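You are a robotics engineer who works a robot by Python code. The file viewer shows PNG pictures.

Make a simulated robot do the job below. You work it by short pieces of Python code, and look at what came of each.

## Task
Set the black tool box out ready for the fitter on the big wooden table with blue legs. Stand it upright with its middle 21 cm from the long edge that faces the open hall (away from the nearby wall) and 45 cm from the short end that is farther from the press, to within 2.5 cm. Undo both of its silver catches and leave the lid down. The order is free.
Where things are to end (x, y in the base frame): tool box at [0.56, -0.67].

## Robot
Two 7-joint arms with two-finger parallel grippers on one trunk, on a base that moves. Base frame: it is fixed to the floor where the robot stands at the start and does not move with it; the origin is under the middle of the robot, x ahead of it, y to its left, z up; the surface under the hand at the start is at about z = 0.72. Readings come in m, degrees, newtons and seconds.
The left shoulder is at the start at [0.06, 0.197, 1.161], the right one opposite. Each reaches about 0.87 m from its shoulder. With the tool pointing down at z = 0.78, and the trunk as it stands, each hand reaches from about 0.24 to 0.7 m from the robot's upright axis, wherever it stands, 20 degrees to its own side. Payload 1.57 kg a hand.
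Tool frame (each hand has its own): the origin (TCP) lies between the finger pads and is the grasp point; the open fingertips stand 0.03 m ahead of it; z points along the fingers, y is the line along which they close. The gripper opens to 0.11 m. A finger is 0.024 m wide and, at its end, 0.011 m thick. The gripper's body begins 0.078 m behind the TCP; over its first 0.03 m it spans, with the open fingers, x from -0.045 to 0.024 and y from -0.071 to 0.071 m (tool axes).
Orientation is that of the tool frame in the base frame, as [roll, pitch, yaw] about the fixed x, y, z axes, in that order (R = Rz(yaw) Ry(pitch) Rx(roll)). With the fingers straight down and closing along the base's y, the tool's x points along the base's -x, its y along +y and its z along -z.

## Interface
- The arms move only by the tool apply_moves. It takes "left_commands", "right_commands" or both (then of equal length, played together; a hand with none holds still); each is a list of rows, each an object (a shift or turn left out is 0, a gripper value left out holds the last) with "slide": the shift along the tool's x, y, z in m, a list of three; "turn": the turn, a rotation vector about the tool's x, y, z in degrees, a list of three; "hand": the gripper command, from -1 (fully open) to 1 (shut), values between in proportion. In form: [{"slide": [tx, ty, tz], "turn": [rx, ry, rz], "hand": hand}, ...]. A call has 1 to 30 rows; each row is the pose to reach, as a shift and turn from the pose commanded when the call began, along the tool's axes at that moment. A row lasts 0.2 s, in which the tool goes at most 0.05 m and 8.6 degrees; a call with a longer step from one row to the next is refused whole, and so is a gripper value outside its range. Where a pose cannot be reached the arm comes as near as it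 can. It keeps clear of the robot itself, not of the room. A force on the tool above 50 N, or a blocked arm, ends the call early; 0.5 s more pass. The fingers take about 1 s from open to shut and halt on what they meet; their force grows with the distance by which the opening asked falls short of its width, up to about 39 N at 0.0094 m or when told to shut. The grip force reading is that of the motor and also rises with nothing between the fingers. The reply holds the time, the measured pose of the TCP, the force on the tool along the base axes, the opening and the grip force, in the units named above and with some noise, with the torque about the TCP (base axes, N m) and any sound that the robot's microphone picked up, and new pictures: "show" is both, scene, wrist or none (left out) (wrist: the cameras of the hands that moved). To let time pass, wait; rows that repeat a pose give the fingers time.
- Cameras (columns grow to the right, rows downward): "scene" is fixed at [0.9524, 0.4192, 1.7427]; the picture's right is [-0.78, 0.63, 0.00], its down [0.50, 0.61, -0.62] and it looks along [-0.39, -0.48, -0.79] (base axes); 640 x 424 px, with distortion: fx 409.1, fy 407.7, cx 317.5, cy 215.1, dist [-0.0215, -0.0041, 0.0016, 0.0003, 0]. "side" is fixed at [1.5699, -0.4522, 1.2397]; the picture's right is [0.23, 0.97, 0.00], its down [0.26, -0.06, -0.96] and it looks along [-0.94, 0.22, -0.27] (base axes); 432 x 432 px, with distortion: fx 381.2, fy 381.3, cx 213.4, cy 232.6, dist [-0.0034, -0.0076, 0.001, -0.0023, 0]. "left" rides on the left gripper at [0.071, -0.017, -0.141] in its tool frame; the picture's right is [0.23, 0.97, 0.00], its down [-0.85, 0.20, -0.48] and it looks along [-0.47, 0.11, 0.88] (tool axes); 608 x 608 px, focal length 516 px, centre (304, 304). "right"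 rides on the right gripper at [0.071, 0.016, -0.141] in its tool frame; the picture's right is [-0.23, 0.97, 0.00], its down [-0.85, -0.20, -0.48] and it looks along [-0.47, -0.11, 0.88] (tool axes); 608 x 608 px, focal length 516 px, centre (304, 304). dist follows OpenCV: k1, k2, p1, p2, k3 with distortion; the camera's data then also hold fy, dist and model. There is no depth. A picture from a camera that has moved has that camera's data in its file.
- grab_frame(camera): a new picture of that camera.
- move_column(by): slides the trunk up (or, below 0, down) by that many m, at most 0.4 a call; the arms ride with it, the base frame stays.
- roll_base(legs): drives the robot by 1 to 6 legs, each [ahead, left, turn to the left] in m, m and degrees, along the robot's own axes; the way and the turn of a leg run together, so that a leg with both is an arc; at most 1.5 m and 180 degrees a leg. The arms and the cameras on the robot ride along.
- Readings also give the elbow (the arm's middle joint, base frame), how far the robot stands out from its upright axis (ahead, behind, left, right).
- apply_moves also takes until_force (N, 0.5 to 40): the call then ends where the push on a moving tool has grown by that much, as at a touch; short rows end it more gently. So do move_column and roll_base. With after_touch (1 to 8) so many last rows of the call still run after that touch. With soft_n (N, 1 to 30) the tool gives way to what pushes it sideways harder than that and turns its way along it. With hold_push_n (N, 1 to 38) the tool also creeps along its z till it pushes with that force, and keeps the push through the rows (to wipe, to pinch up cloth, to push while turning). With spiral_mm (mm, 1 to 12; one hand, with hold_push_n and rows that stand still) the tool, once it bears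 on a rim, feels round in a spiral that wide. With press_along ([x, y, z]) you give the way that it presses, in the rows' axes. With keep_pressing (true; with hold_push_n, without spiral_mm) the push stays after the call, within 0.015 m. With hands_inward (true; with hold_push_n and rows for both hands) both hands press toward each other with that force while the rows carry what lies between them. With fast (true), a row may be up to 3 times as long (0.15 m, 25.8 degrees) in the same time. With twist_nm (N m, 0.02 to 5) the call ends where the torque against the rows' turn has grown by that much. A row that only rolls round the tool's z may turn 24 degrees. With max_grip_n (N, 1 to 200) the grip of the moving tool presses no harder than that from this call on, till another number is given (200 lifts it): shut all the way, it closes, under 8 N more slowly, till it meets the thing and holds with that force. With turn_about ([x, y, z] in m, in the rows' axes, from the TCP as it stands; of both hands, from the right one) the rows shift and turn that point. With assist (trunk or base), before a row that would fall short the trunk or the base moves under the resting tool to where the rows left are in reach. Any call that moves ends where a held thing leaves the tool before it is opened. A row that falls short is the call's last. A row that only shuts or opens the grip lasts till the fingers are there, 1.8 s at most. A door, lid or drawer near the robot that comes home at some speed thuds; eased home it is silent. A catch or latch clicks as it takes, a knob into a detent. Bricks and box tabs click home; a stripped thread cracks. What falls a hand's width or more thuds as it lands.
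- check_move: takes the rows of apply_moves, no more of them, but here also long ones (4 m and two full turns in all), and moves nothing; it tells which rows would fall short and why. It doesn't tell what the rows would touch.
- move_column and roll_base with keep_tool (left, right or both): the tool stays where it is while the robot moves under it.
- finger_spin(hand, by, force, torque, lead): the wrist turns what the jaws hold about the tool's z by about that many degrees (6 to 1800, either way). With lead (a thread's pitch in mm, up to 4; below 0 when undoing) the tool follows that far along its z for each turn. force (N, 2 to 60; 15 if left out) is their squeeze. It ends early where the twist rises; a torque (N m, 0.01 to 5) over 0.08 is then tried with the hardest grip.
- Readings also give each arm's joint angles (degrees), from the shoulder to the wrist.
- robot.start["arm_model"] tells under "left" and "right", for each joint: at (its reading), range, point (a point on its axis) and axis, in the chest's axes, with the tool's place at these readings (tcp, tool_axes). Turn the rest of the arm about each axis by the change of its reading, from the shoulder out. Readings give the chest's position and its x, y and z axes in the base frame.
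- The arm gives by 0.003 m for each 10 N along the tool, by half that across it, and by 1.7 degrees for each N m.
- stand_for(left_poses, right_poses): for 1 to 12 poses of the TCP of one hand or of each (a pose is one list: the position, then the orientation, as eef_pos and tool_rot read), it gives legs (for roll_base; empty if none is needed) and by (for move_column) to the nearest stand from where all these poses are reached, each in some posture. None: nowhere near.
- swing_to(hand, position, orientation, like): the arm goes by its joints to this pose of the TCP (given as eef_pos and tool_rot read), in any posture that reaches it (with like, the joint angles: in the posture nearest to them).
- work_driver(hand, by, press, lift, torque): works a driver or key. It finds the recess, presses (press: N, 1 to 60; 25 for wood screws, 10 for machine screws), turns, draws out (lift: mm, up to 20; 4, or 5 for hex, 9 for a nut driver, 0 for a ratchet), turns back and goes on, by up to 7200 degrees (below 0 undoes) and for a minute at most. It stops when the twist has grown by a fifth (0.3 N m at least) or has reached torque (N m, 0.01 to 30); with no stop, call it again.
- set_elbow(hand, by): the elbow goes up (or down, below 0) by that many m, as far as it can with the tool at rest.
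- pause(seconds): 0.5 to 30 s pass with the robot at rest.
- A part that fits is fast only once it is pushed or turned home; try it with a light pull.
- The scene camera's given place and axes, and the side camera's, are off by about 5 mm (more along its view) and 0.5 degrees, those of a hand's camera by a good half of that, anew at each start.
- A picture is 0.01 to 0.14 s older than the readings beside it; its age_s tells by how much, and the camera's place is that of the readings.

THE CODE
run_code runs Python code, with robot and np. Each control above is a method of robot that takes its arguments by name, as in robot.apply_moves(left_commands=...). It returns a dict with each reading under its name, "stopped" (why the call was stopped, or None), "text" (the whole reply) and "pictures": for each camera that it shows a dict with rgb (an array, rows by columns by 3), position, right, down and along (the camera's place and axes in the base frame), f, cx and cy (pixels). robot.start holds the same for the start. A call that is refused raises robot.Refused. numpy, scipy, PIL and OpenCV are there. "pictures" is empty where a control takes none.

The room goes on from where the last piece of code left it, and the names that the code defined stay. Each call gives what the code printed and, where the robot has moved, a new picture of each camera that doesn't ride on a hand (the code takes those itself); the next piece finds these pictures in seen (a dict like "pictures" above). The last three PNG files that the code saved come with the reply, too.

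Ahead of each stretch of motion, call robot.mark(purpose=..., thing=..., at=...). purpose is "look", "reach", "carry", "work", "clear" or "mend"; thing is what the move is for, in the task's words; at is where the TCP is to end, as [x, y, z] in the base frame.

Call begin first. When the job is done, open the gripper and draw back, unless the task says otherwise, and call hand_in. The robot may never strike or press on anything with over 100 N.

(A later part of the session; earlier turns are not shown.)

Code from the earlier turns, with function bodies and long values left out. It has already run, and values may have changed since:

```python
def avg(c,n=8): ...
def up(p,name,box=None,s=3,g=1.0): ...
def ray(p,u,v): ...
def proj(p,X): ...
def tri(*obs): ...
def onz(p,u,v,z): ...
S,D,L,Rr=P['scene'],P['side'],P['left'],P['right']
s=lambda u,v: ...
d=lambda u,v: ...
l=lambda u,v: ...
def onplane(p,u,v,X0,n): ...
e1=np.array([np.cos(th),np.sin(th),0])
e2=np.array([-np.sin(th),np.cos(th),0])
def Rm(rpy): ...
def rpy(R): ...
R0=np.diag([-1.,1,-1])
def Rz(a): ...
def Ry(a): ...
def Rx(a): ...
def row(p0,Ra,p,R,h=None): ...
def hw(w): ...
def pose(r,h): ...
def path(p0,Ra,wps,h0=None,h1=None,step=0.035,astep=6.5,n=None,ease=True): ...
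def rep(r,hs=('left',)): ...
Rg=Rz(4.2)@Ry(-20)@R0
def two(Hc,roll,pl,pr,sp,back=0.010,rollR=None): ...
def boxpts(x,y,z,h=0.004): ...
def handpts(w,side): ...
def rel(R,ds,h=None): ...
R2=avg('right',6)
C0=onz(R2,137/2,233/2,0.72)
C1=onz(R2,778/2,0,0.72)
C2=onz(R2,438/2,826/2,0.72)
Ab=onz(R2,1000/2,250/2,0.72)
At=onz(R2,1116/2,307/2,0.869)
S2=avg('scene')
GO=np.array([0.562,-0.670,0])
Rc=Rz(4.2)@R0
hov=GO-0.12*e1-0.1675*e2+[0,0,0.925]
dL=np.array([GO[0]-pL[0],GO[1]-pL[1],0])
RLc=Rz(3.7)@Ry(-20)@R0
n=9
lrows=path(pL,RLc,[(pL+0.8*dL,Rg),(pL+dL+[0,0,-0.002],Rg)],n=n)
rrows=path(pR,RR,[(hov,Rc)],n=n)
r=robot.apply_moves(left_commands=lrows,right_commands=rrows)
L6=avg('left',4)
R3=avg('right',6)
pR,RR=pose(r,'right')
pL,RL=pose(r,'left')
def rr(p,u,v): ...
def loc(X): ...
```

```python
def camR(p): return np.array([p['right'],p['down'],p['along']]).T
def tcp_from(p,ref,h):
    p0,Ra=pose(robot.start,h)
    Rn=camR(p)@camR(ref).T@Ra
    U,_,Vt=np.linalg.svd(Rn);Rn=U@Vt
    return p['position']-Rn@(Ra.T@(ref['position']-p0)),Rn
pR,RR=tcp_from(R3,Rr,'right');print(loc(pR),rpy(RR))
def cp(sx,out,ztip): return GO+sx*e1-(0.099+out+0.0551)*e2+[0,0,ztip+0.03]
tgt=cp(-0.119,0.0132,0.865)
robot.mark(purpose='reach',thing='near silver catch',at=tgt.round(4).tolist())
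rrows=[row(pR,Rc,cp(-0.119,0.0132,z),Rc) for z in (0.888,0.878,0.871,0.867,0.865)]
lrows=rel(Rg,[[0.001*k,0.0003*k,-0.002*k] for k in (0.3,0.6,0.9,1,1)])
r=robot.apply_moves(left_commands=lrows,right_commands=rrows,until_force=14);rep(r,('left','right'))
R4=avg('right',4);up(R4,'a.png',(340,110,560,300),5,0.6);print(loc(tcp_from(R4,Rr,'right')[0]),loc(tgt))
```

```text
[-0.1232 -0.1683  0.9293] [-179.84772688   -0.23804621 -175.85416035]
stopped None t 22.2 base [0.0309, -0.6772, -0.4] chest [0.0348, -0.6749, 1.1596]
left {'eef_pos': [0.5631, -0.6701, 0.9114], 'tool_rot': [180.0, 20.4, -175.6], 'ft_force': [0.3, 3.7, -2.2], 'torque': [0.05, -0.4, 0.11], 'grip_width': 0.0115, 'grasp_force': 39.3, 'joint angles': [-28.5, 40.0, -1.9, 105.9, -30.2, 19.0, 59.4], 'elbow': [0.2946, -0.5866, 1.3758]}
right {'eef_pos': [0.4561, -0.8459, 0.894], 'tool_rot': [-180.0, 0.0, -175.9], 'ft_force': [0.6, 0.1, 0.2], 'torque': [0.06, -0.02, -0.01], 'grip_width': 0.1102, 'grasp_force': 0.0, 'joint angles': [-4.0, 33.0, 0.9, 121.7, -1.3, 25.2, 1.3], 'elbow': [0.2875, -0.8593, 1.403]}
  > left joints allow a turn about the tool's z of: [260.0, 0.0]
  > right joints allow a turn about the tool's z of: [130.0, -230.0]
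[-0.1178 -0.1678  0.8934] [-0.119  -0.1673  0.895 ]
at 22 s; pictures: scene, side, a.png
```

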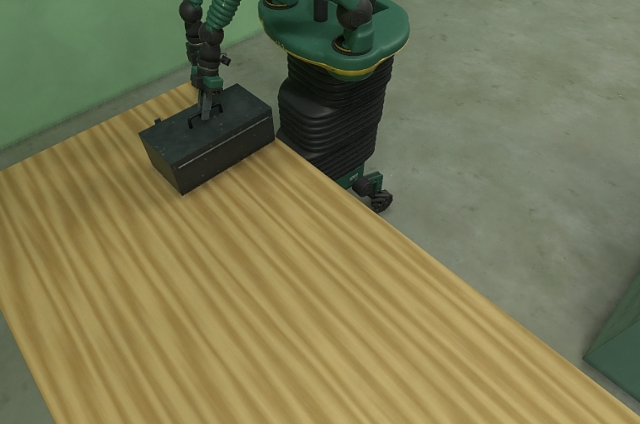

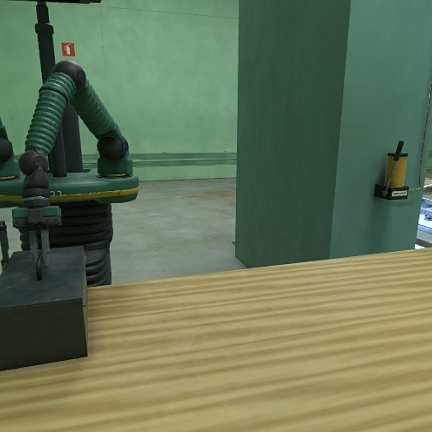

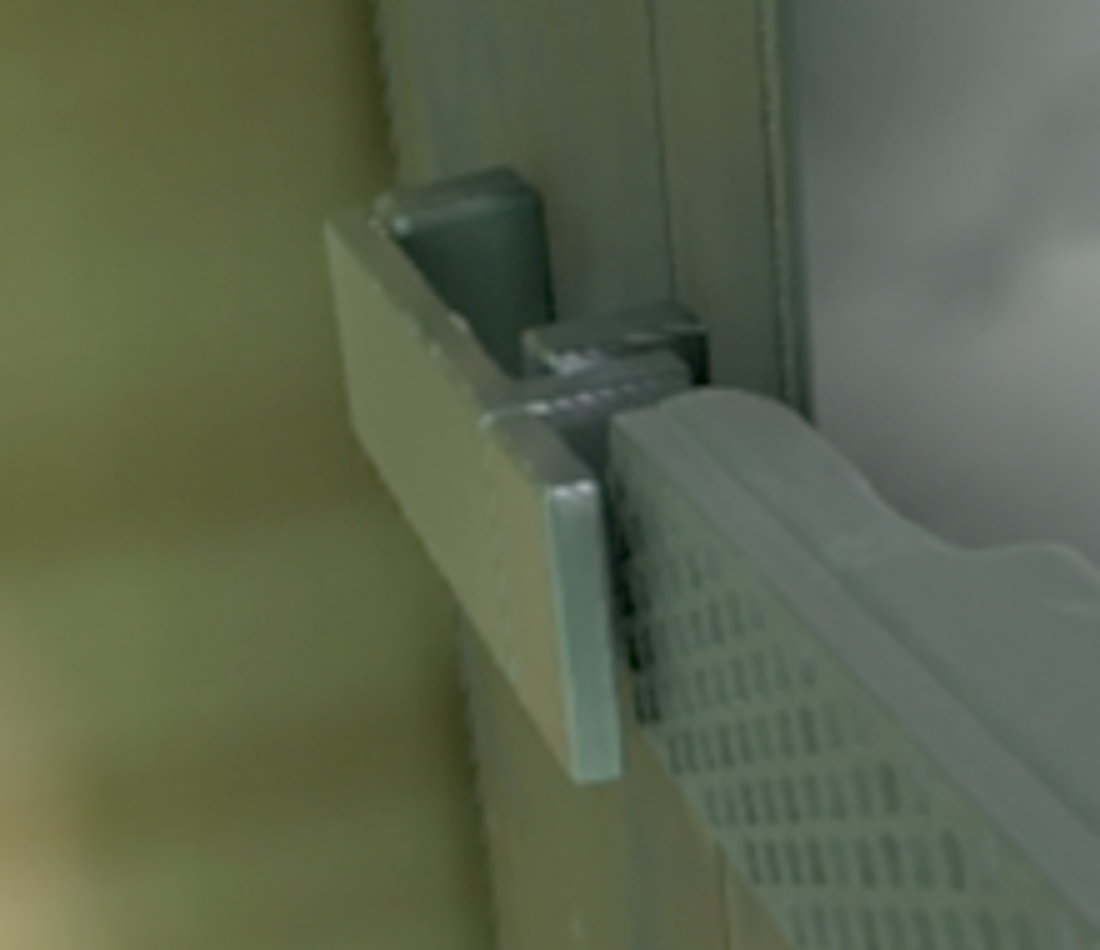

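```python
a3=lambda u,v:(R3,385+u/9-1.5,125+v/9-2.5); a4=lambda u,v:(R4,340+u/5-1.5,110+v/5-2.5)
for nm,q3,q4 in [('tab in',(485,595),(595,482)),('tab out',(408,595),(545,487)),('tab far out',(445,1045),(572,778)),('hook end top',(640,430),(690,375)),('plate bottom out',(102,210),(325,222)),('plate bottom far',(152,555),(352,430)),('block top out',(215,215),(398,226)),('block top in',(437,170),(540,195))]:
    X,e=tri(a3(*q3),a4(*q4))
    sx=-0.1085 if 'far' in nm else -0.129
    print(nm,loc(X),e,loc(onplane(*a3(*q3),GO+sx*e1,e1)),loc(onplane(*a4(*q4),GO+sx*e1,e1)))
```

```text
tab in [-0.1239 -0.1119  0.8623] [0.0001, 0.0001] [-0.129  -0.1146  0.8772] [-0.129  -0.1151  0.876 ]
tab out [-0.1266 -0.1164  0.8682] [0.0002, 0.0002] [-0.129  -0.1174  0.875 ] [-0.129 -0.118  0.875]
tab far out [-0.1076 -0.1179  0.8738] [0.0, 0.0] [-0.1085 -0.1183  0.8757] [-0.1085 -0.1183  0.8754]
hook end top [-0.1261 -0.1018  0.8508] [0.0003, 0.0003] [-0.129  -0.1036  0.8595] [-0.129  -0.1045  0.8599]
plate bottom out [-0.1296 -0.1188  0.7986] [0.0003, 0.0003] [-0.129  -0.1183  0.7954] [-0.129  -0.1189  0.7972]
plate bottom far [-0.1009 -0.1156  0.7718] [0.0001, 0.0001] [-0.1085 -0.1184  0.796 ] [-0.1085 -0.1187  0.7945]
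block top out [-0.1286 -0.1131  0.8021] [0.0003, 0.0003] [-0.129  -0.113   0.8027] [-0.129  -0.1136  0.8043]
block top in [-0.1269 -0.0995  0.7964] [0.0002, 0.0002] [-0.129  -0.1009  0.8043] [-0.129  -0.1014  0.805 ]
at 22 s; pictures: none, as the robot has not moved
```

```python
def arc(sx,phi):
    f=np.radians(phi);rho=0.067+0.009*np.sin(f)
    return cp(sx,0.0155+rho*np.sin(f),0.799+rho*np.cos(f))
cur=tgt.copy()
robot.mark(purpose='work',thing='near silver catch',at=arc(-0.119,45).round(4).tolist())
r=robot.apply_moves(right_commands=[row(cur,Rc,arc(-0.119,f),Rc) for f in (2,7,13,20,28,37,45)],until_force=25);rep(r,('left','right'))
cur=arc(-0.119,45)
R5=avg('right',4);up(R5,'a.png',(300,40,608,340),4,0.6);print(loc(tcp_from(R5,Rr,'right')[0]),loc(cur))
```

```text
stopped None t 25.0 base [0.0309, -0.6772, -0.4] chest [0.0348, -0.6754, 1.1597]
left {'eef_pos': [0.563, -0.6701, 0.9113], 'tool_rot': [-179.9, 20.3, -175.8], 'ft_force': [0.8, 2.8, 1.2], 'torque': [0.1, -0.37, 0.09], 'grip_width': 0.0115, 'grasp_force': 39.8, 'joint angles': [-28.5, 40.0, -1.9, 105.9, -30.2, 19.0, 59.3], 'elbow': [0.2947, -0.5878, 1.3789]}
right {'eef_pos': [0.4602, -0.9012, 0.8789], 'tool_rot': [179.9, -0.1, -175.9], 'ft_force': [-0.2, 0.0, 0.1], 'torque': [0.04, 0.0, 0.0], 'grip_width': 0.1102, 'grasp_force': 0.0, 'joint angles': [4.9, 35.8, 1.4, 120.5, -1.9, 23.7, -6.6], 'elbow': [0.3002, -0.8915, 1.3938]}
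  > right joints allow a turn about the tool's z of: [180.0, -220.0]
[-0.119  -0.2228  0.879 ] [-0.119  -0.2215  0.8809]
at 25 s; pictures: scene, side, a.png
```

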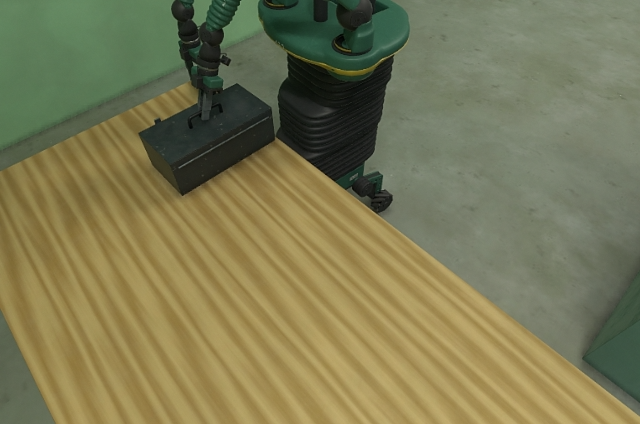

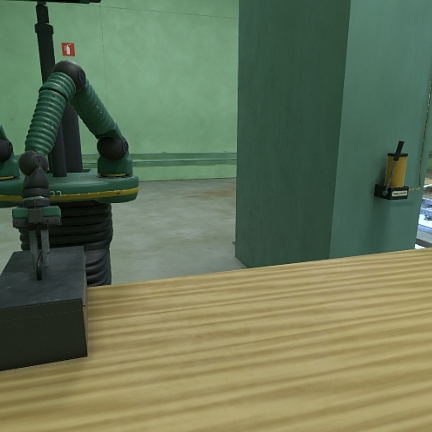

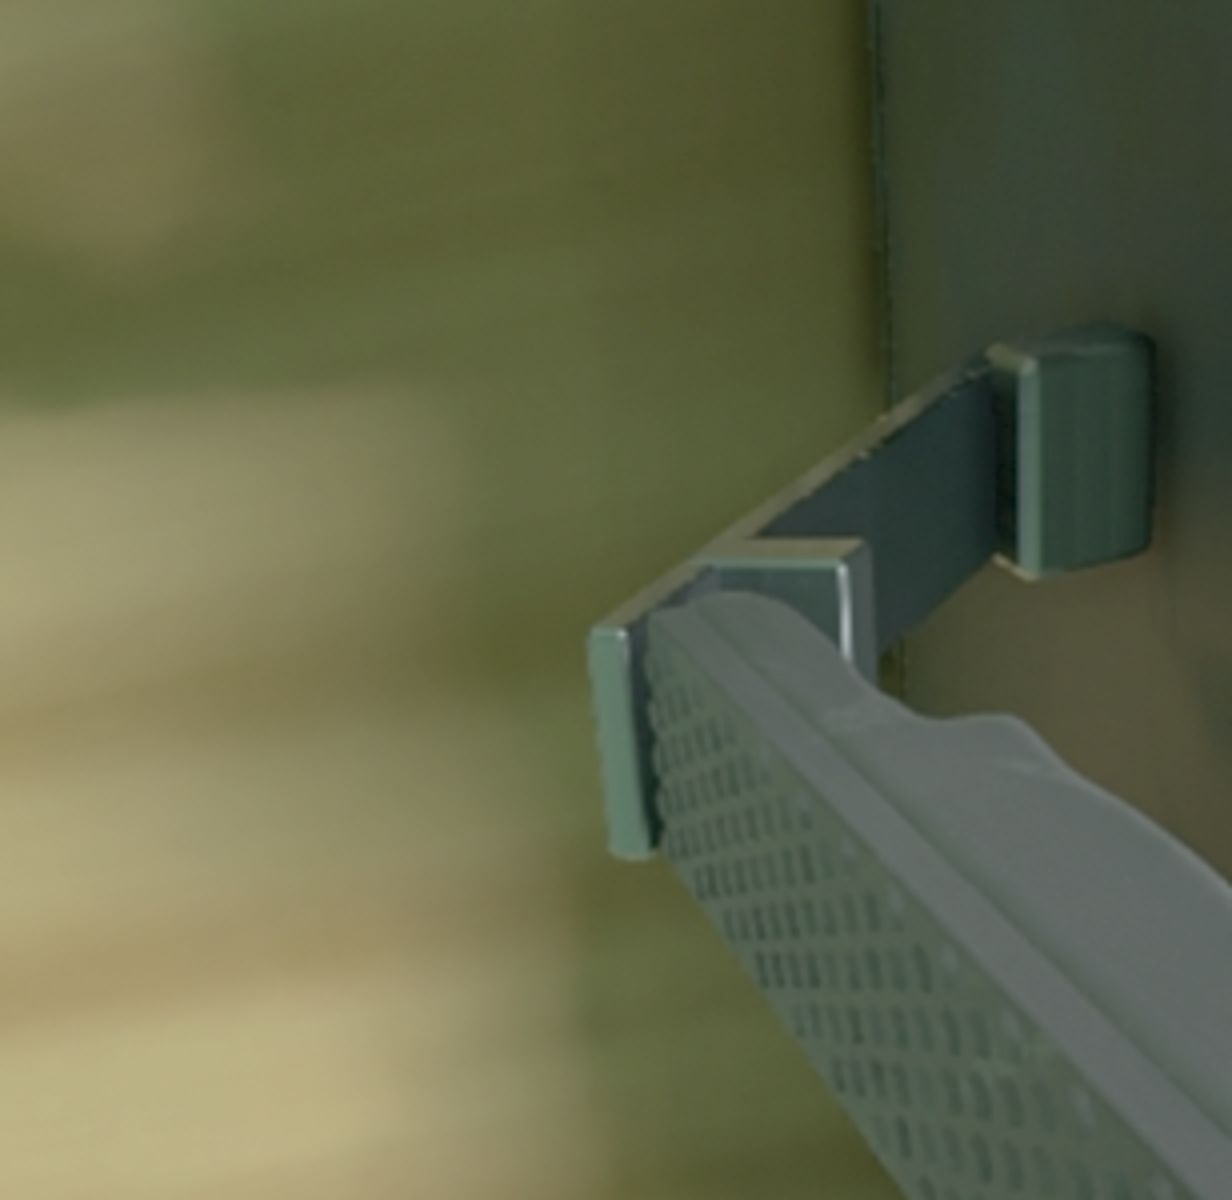

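```python
def arc(sx,phi):
    f=np.radians(phi);rho=0.067+0.009*np.sin(f)
    return cp(sx,0.0155+rho*np.sin(f),0.799+rho*np.cos(f))
robot.mark(purpose='work',thing='near silver catch',at=arc(-0.119,84).round(4).tolist())
r=robot.apply_moves(right_commands=[row(cur,Rc,arc(-0.119,f),Rc) for f in (53,61,69,77,84)],until_force=4);rep(r,('left','right'))
R6=avg('right',4);up(R6,'a.png',(300,40,608,340),4,0.6);pR,RR=tcp_from(R6,Rr,'right');print(loc(pR),loc(arc(-0.119,84)))
L7=avg('left',6);up(L7,'b.png',(0,250,120,370),8,0.7)
```

```text
stopped None t 27.5 base [0.031, -0.6772, -0.4] chest [0.0348, -0.6754, 1.1597]
left {'eef_pos': [0.563, -0.6701, 0.9112], 'tool_rot': [-179.9, 20.4, -175.8], 'ft_force': [1.1, 2.0, 0.8], 'torque': [0.01, 0.1, 0.0], 'grip_width': 0.0115, 'grasp_force': 38.9, 'joint angles': [-28.6, 40.0, -2.0, 105.9, -30.2, 18.9, 59.4], 'elbow': [0.2935, -0.5892, 1.3795]}
right {'eef_pos': [0.4607, -0.9246, 0.8347], 'tool_rot': [-180.0, -0.1, -175.9], 'ft_force': [-0.1, 0.6, 0.0], 'torque': [0.02, -0.03, 0.0], 'grip_width': 0.1102, 'grasp_force': 0.1, 'joint angles': [8.5, 43.7, 1.2, 117.8, -2.7, 18.4, -9.6], 'elbow': [0.3274, -0.9092, 1.3592]}
  > right joints allow a turn about the tool's z of: [230.0, -220.0]
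[-0.1176 -0.2474  0.8333] [-0.119  -0.2451  0.8369]
at 28 s; pictures: scene, side, a.png, b.png
```

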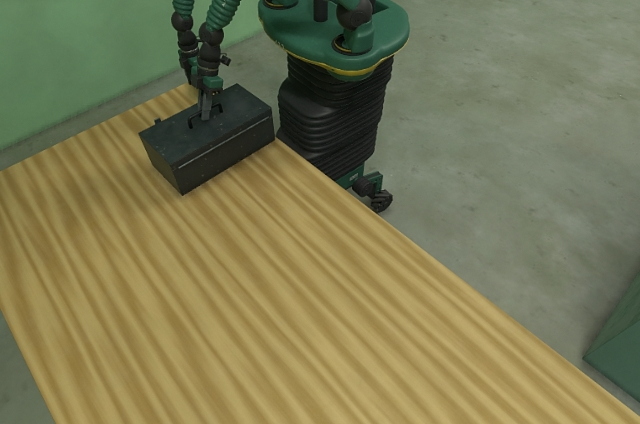

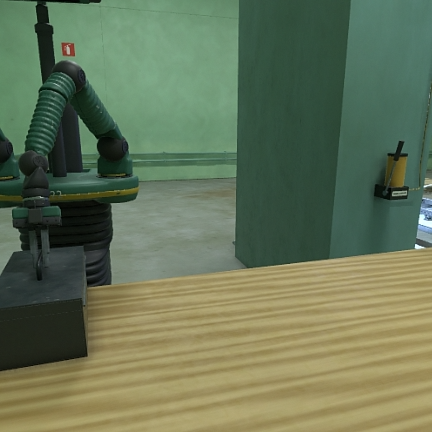

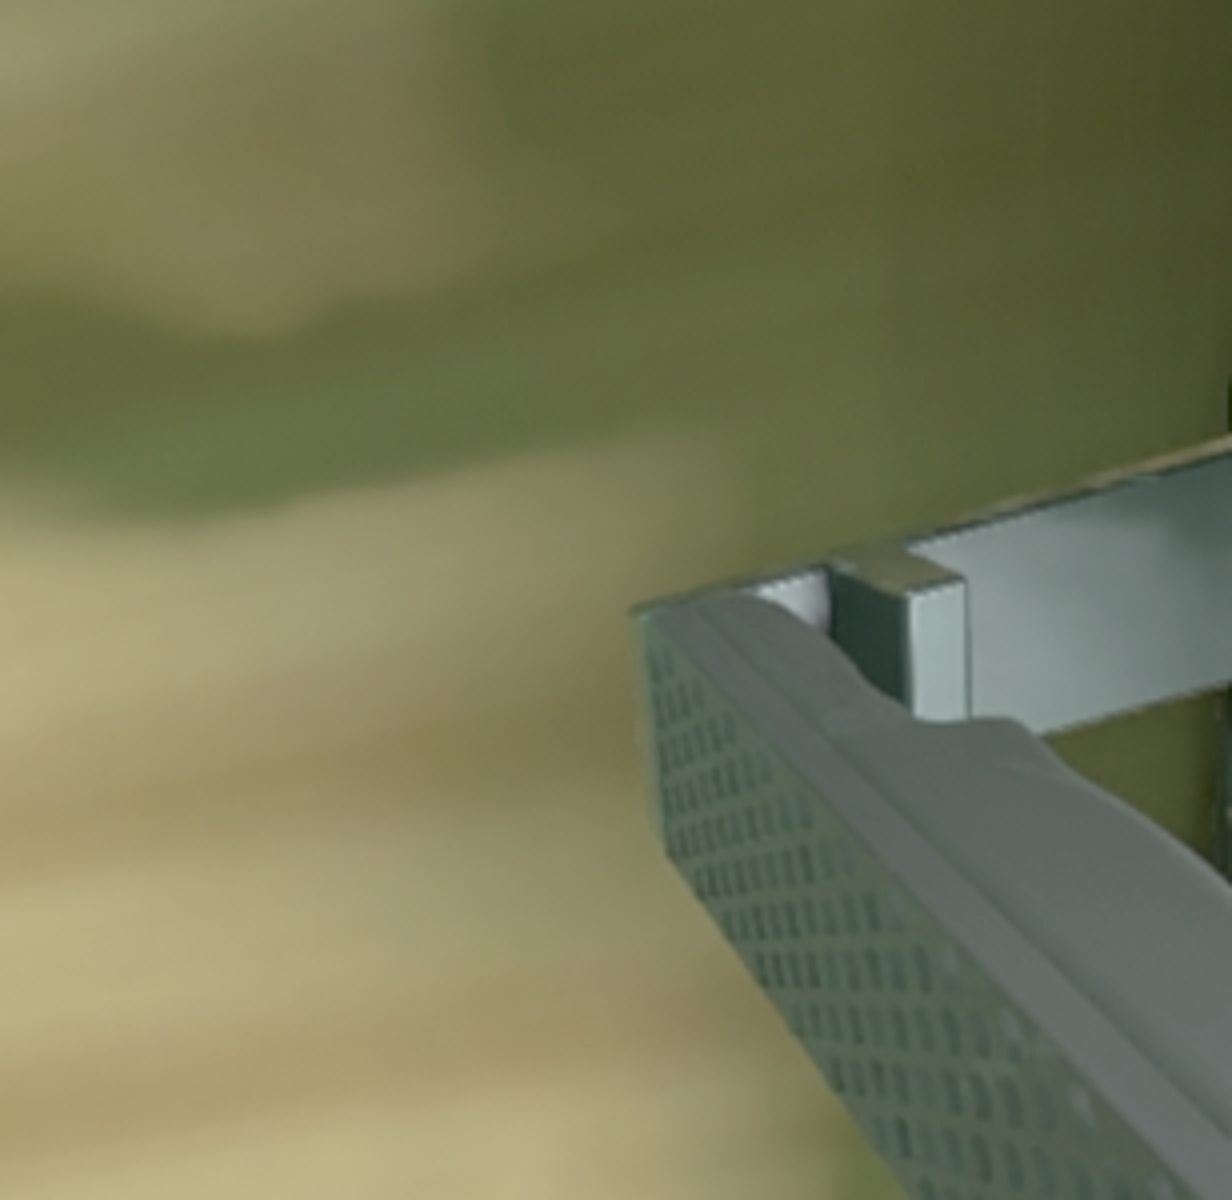

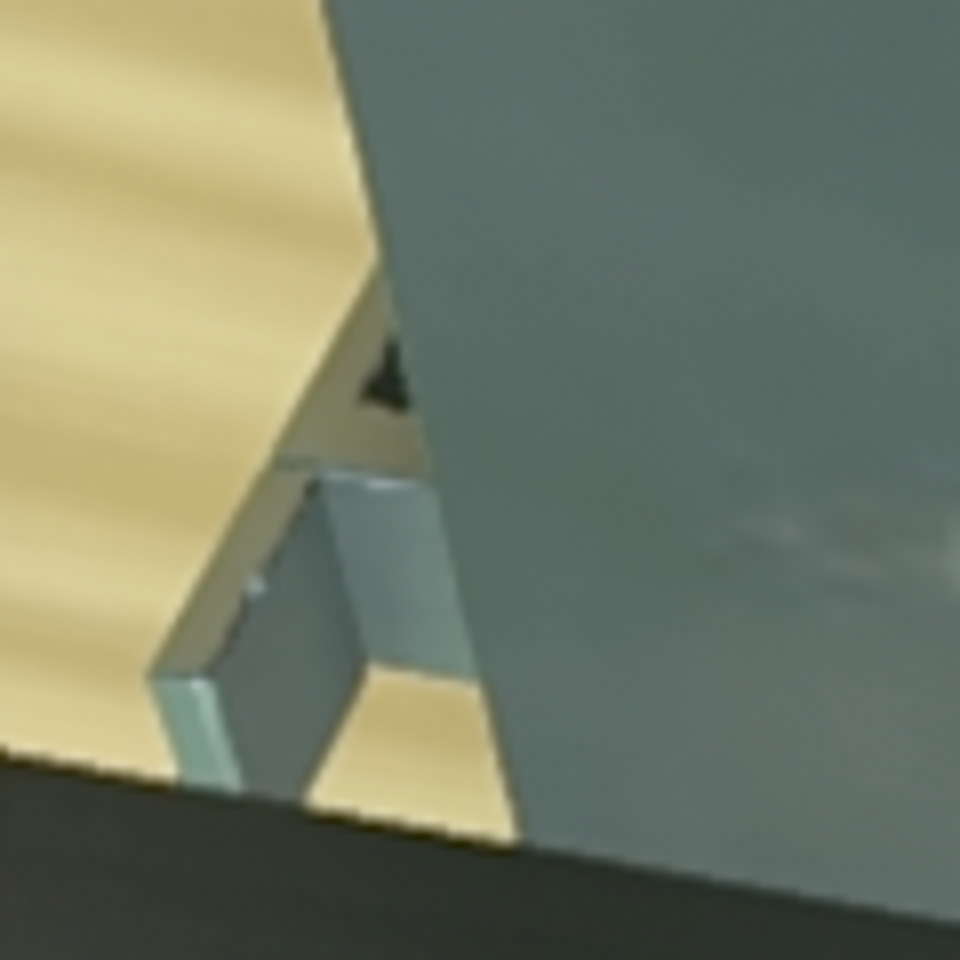

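```python
cur=arc(-0.119,84)
tgt=cp(0.120,0.0128,0.866)
robot.mark(purpose='reach',thing='far silver catch',at=tgt.round(4).tolist())
hov=cp(0.120,0.0128,0.895)
rrows=path(cur,Rc,[(cp(-0.108,0.089,0.838),Rc),(cp(0.04,0.035,0.892),Rc),(hov,Rc)])
print(robot.check_move(right_commands=rrows)['text'])
r=robot.apply_moves(right_commands=rrows);rep(r,('left','right'));cur=hov
R7=avg('right',6);up(R7,'a.png',None,2,0.7);pR,RR=tcp_from(R7,Rr,'right');print(loc(pR),loc(hov))
```

```text
every row is in reach
stopped None t 30.1 base [0.031, -0.6772, -0.4] chest [0.0357, -0.6766, 1.1601]
left {'eef_pos': [0.563, -0.6701, 0.9111], 'tool_rot': [180.0, 20.3, -175.6], 'ft_force': [2.6, 1.7, 1.2], 'torque': [0.0, 0.1, 0.06], 'grip_width': 0.0115, 'grasp_force': 39.0, 'joint angles': [-28.6, 40.0, -2.0, 106.0, -30.2, 18.9, 59.4], 'elbow': [0.2906, -0.5902, 1.375]}
right {'eef_pos': [0.6944, -0.8276, 0.925], 'tool_rot': [-180.0, -0.2, -175.9], 'ft_force': [-0.2, -0.2, 0.2], 'torque': [-0.02, -0.05, 0.01], 'grip_width': 0.1102, 'grasp_force': 0.0, 'joint angles': [-4.1, 68.1, 1.6, 42.4, -1.7, 69.6, 0.8], 'elbow': [0.3905, -0.8532, 1.2441]}
  > right joints allow a turn about the tool's z of: [180.0, -180.0]
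[ 0.1228 -0.169   0.9235] [ 0.12   -0.1669  0.925 ]
at 30 s; pictures: scene, side, a.png
```

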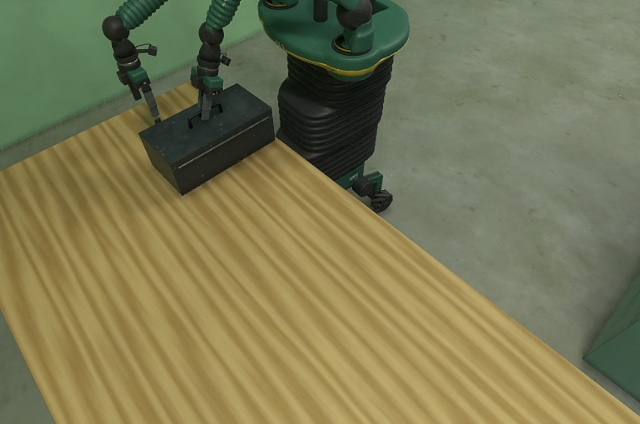

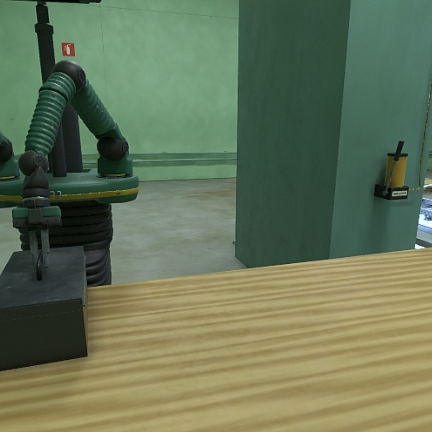

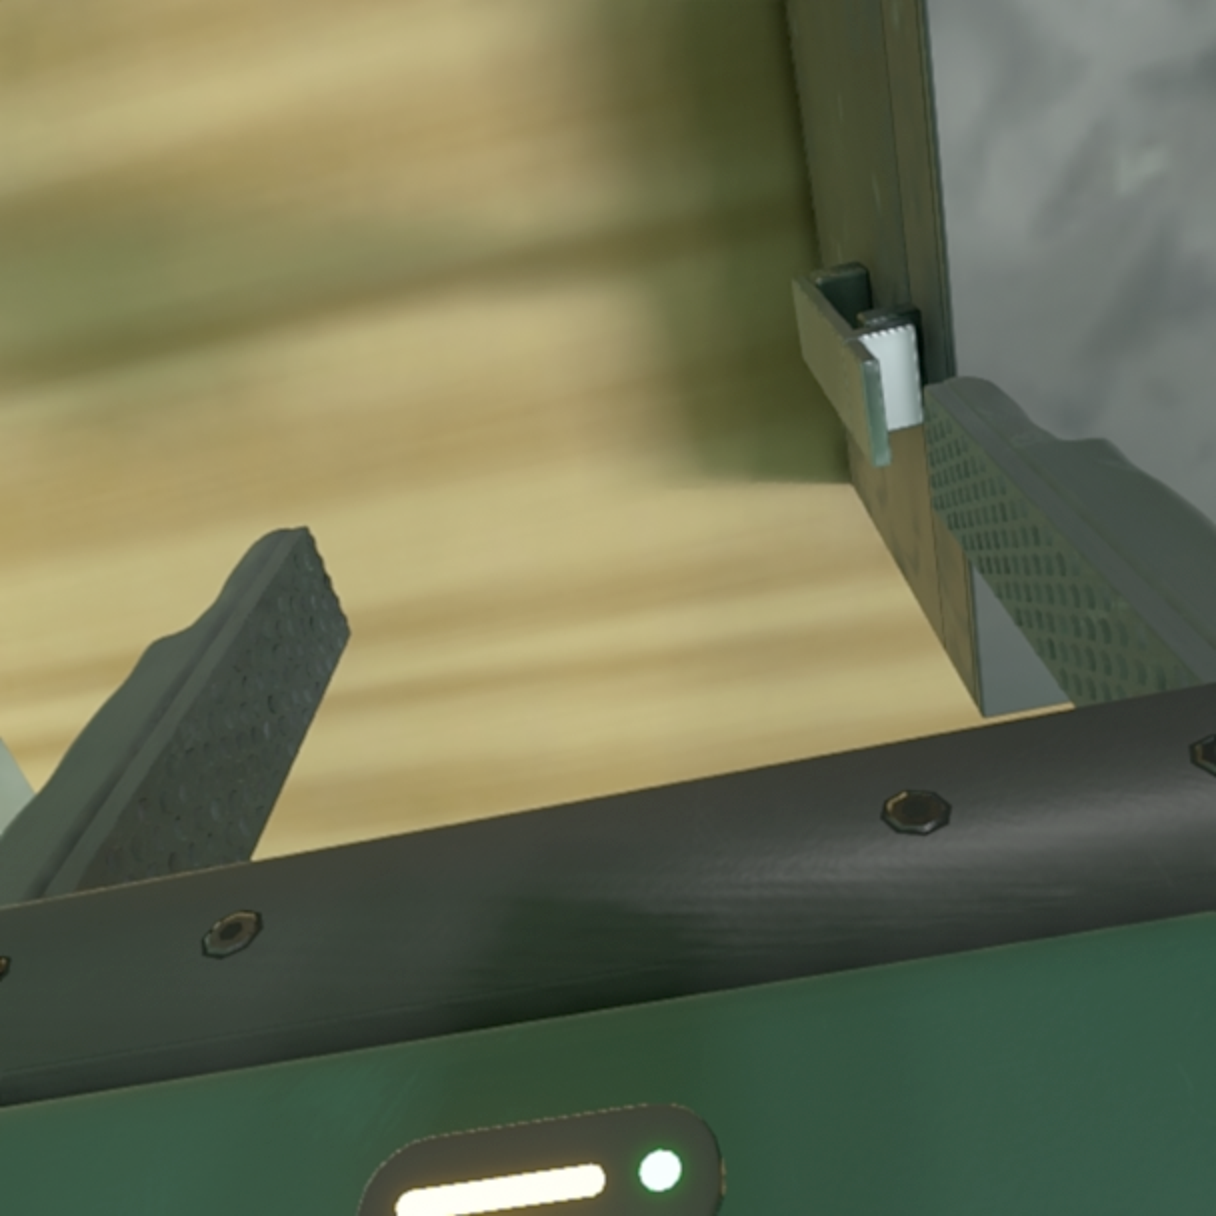

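```python
print('pad',loc(pR+RR@np.array([0,0.0551,0.03])))
print('top edge',loc(onz(*rr(R7,927,0),0.868)),loc(onz(*rr(R7,984,716),0.868)))
print('tab',[loc(onz(*rr(R7,*q),0.8755)) for q in ((863,363),(880,360),(872,465),(891,462))])
print('bottom corner',loc(onz(*rr(R7,851,484),0.72)))
p4,Rr4=tcp_from(R4,Rr,'right');print('pad then',loc(p4+Rr4@np.array([0,0.0551,0.03])))
```

```text
pad [ 0.1227 -0.114   0.8933]
top edge [ 0.0562 -0.0999  0.868 ] [ 0.2013 -0.0996  0.868 ]
tab [array([ 0.1113, -0.1185,  0.8755]), array([ 0.1115, -0.1153,  0.8755]), array([ 0.1315, -0.1191,  0.8755]), array([ 0.1318, -0.1155,  0.8755])]
bottom corner [ 0.2025 -0.1003  0.72  ]
pad then [-0.1179 -0.1128  0.8633]
at 30 s; pictures: none, as the robot has not moved
```

```python
r=robot.apply_moves(right_commands=[row(cur,Rc,cp(0.119,0.0122,z),Rc) for z in (0.884,0.875,0.869,0.866)],until_force=8);rep(r,('right',))
cur=cp(0.119,0.0122,0.866)
if r['stopped'] is None and np.linalg.norm(r['right_ft_force'])<3:
    robot.mark(purpose='work',thing='far silver catch',at=arc(0.119,84).round(4).tolist())
    r=robot.apply_moves(right_commands=[row(cur,Rc,arc(0.119,f),Rc) for f in (1,6,13,22,32,42,52,62,71,79,84)]);rep(r,('left','right'))
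    cur=arc(0.119,84)
R8=avg('right',4);up(R8,'a.png',None,2,0.7);pR,RR=tcp_from(R8,Rr,'right');print(loc(pR),loc(cur))
L8=avg('left',4);up(L8,'b.png',None,1,0.7)
```

```text
stopped None t 31.6 base [0.031, -0.6772, -0.4] chest [0.0358, -0.6767, 1.1601]
right {'eef_pos': [0.6939, -0.8274, 0.8945], 'tool_rot': [-180.0, -0.1, -175.9], 'ft_force': [0.2, -1.3, 1.4], 'torque': [0.04, 0.0, -0.02], 'grip_width': 0.1101, 'grasp_force': 0.0, 'joint angles': [-4.2, 70.2, 1.6, 43.6, -1.7, 66.0, 0.9], 'elbow': [0.3932, -0.8532, 1.2344]}
  > right joints allow a turn about the tool's z of: [180.0, -180.0]
stopped None t 34.3 base [0.031, -0.6772, -0.4] chest [0.0358, -0.6768, 1.1601]
left {'eef_pos': [0.5629, -0.6701, 0.911], 'tool_rot': [180.0, 20.3, -175.8], 'ft_force': [2.9, 2.4, -0.2], 'torque': [0.04, -0.39, 0.15], 'grip_width': 0.0115, 'grasp_force': 39.1, 'joint angles': [-28.7, 40.0, -2.1, 106.0, -30.2, 18.9, 59.5], 'elbow': [0.2906, -0.5902, 1.375]}
right {'eef_pos': [0.7003, -0.9069, 0.8351], 'tool_rot': [-180.0, -0.1, -175.9], 'ft_force': [0.0, 0.9, -0.4], 'torque': [-0.01, -0.02, -0.01], 'grip_width': 0.1102, 'grasp_force': 0.1, 'joint angles': [3.2, 79.7, 1.5, 35.7, -1.7, 64.5, -6.7], 'elbow': [0.4056, -0.8932, 1.1815]}
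  > right joints allow a turn about the tool's z of: [190.0, -170.0]
[ 0.1201 -0.2469  0.8357] [ 0.119  -0.2451  0.8369]
at 34 s; pictures: scene, side, a.png, b.png
```

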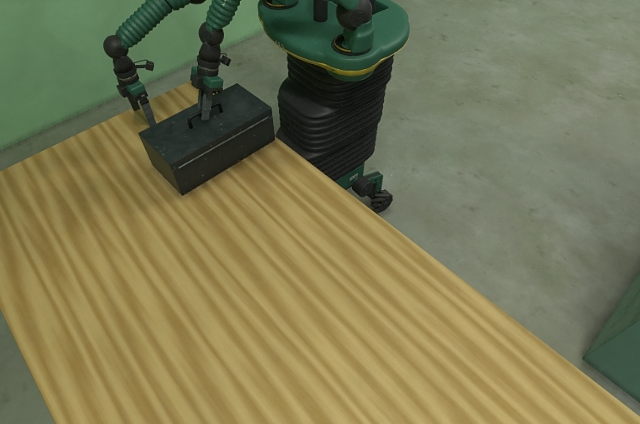

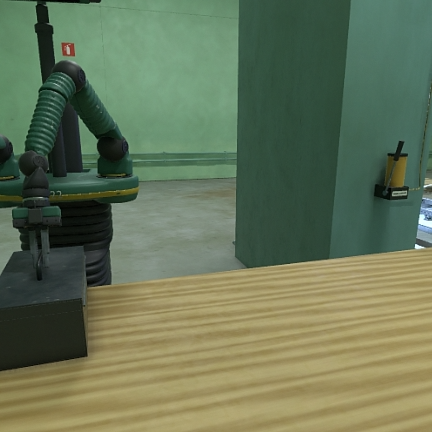

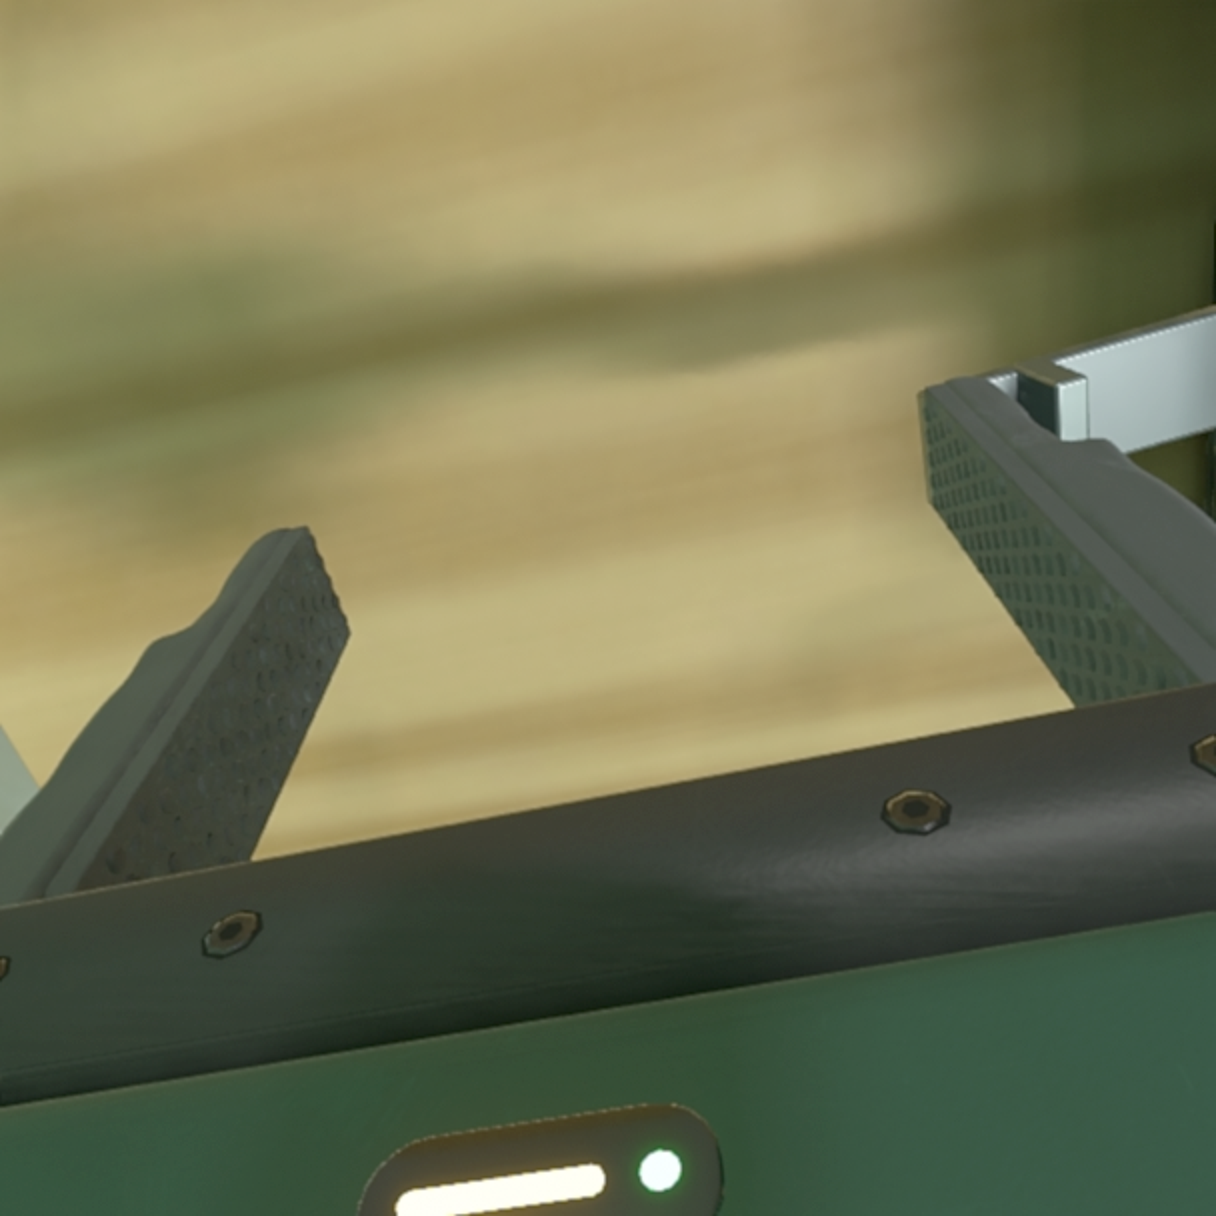

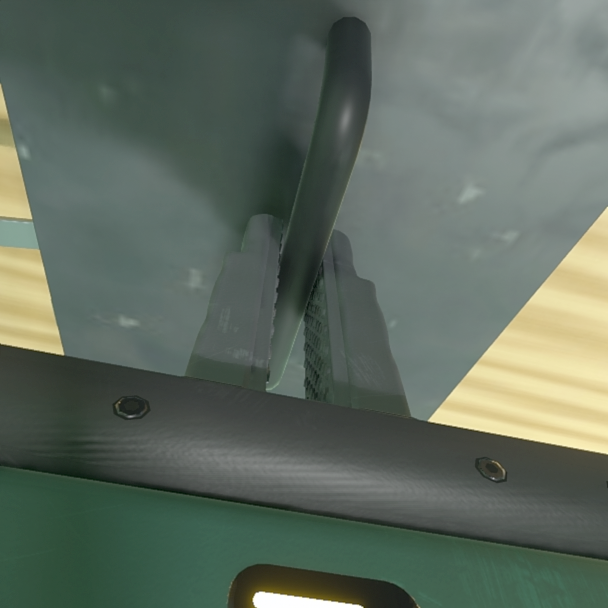

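```python
pL,RL=pose(r,'left')
endR=GO-0.06*e1-0.23*e2+[0,0,1.08]
endL=pL-0.16*Rg[:,2]+0.05*e2
rrows=path(cur,Rc,[(cur+[-0.004,0,0.04],Rc),(endR,Rc)],n=11)
lrows=rel(Rg,[[0,0,0]]*4,-1)+path(pL,Rg,[(pL-0.045*Rg[:,2],Rg),(endL,Rg)],h1=-1,n=7)
print(robot.check_move(left_commands=lrows,right_commands=rrows)['text'])
robot.mark(purpose='clear',thing='tool box',at=endL.round(4).tolist())
r=robot.apply_moves(left_commands=lrows,right_commands=rrows);rep(r,('left','right'))
R9=avg('right',6);up(R9,'a.png',None,2,0.7)
L9=avg('left',6);up(L9,'b.png',None,2,0.7)
S3=avg('scene');up(S3,'c.png',(120,60,300,210),6,0.6)
```

```text
every row is in reach
stopped None t 38.9 base [0.0309, -0.6772, -0.4] chest [0.0345, -0.6766, 1.1619]
left {'eef_pos': [0.504, -0.6237, 1.0557], 'tool_rot': [-179.8, 20.3, -175.7], 'ft_force': [1.1, 0.3, 0.1], 'torque': [-0.01, -0.01, 0.0], 'grip_width': 0.1095, 'grasp_force': 0.0, 'joint angles': [-19.8, 11.8, 5.1, 118.5, -19.7, 33.4, 44.2], 'elbow': [0.1836, -0.5139, 1.4569]}
right {'eef_pos': [0.5166, -0.9026, 1.0762], 'tool_rot': [-180.0, 0.0, -175.9], 'ft_force': [-0.2, -0.6, 0.0], 'torque': [0.03, -0.02, 0.01], 'grip_width': 0.1102, 'grasp_force': 0.1, 'joint angles': [5.1, 19.6, 1.9, 99.8, -0.8, 60.5, -7.4], 'elbow': [0.2265, -0.8855, 1.4424]}
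  > left joints allow a turn about the tool's z of: [250.0, -140.0]
  > right joints allow a turn about the tool's z of: [190.0, -210.0]
at 39 s; pictures: scene, side, a.png, b.png, c.png
```

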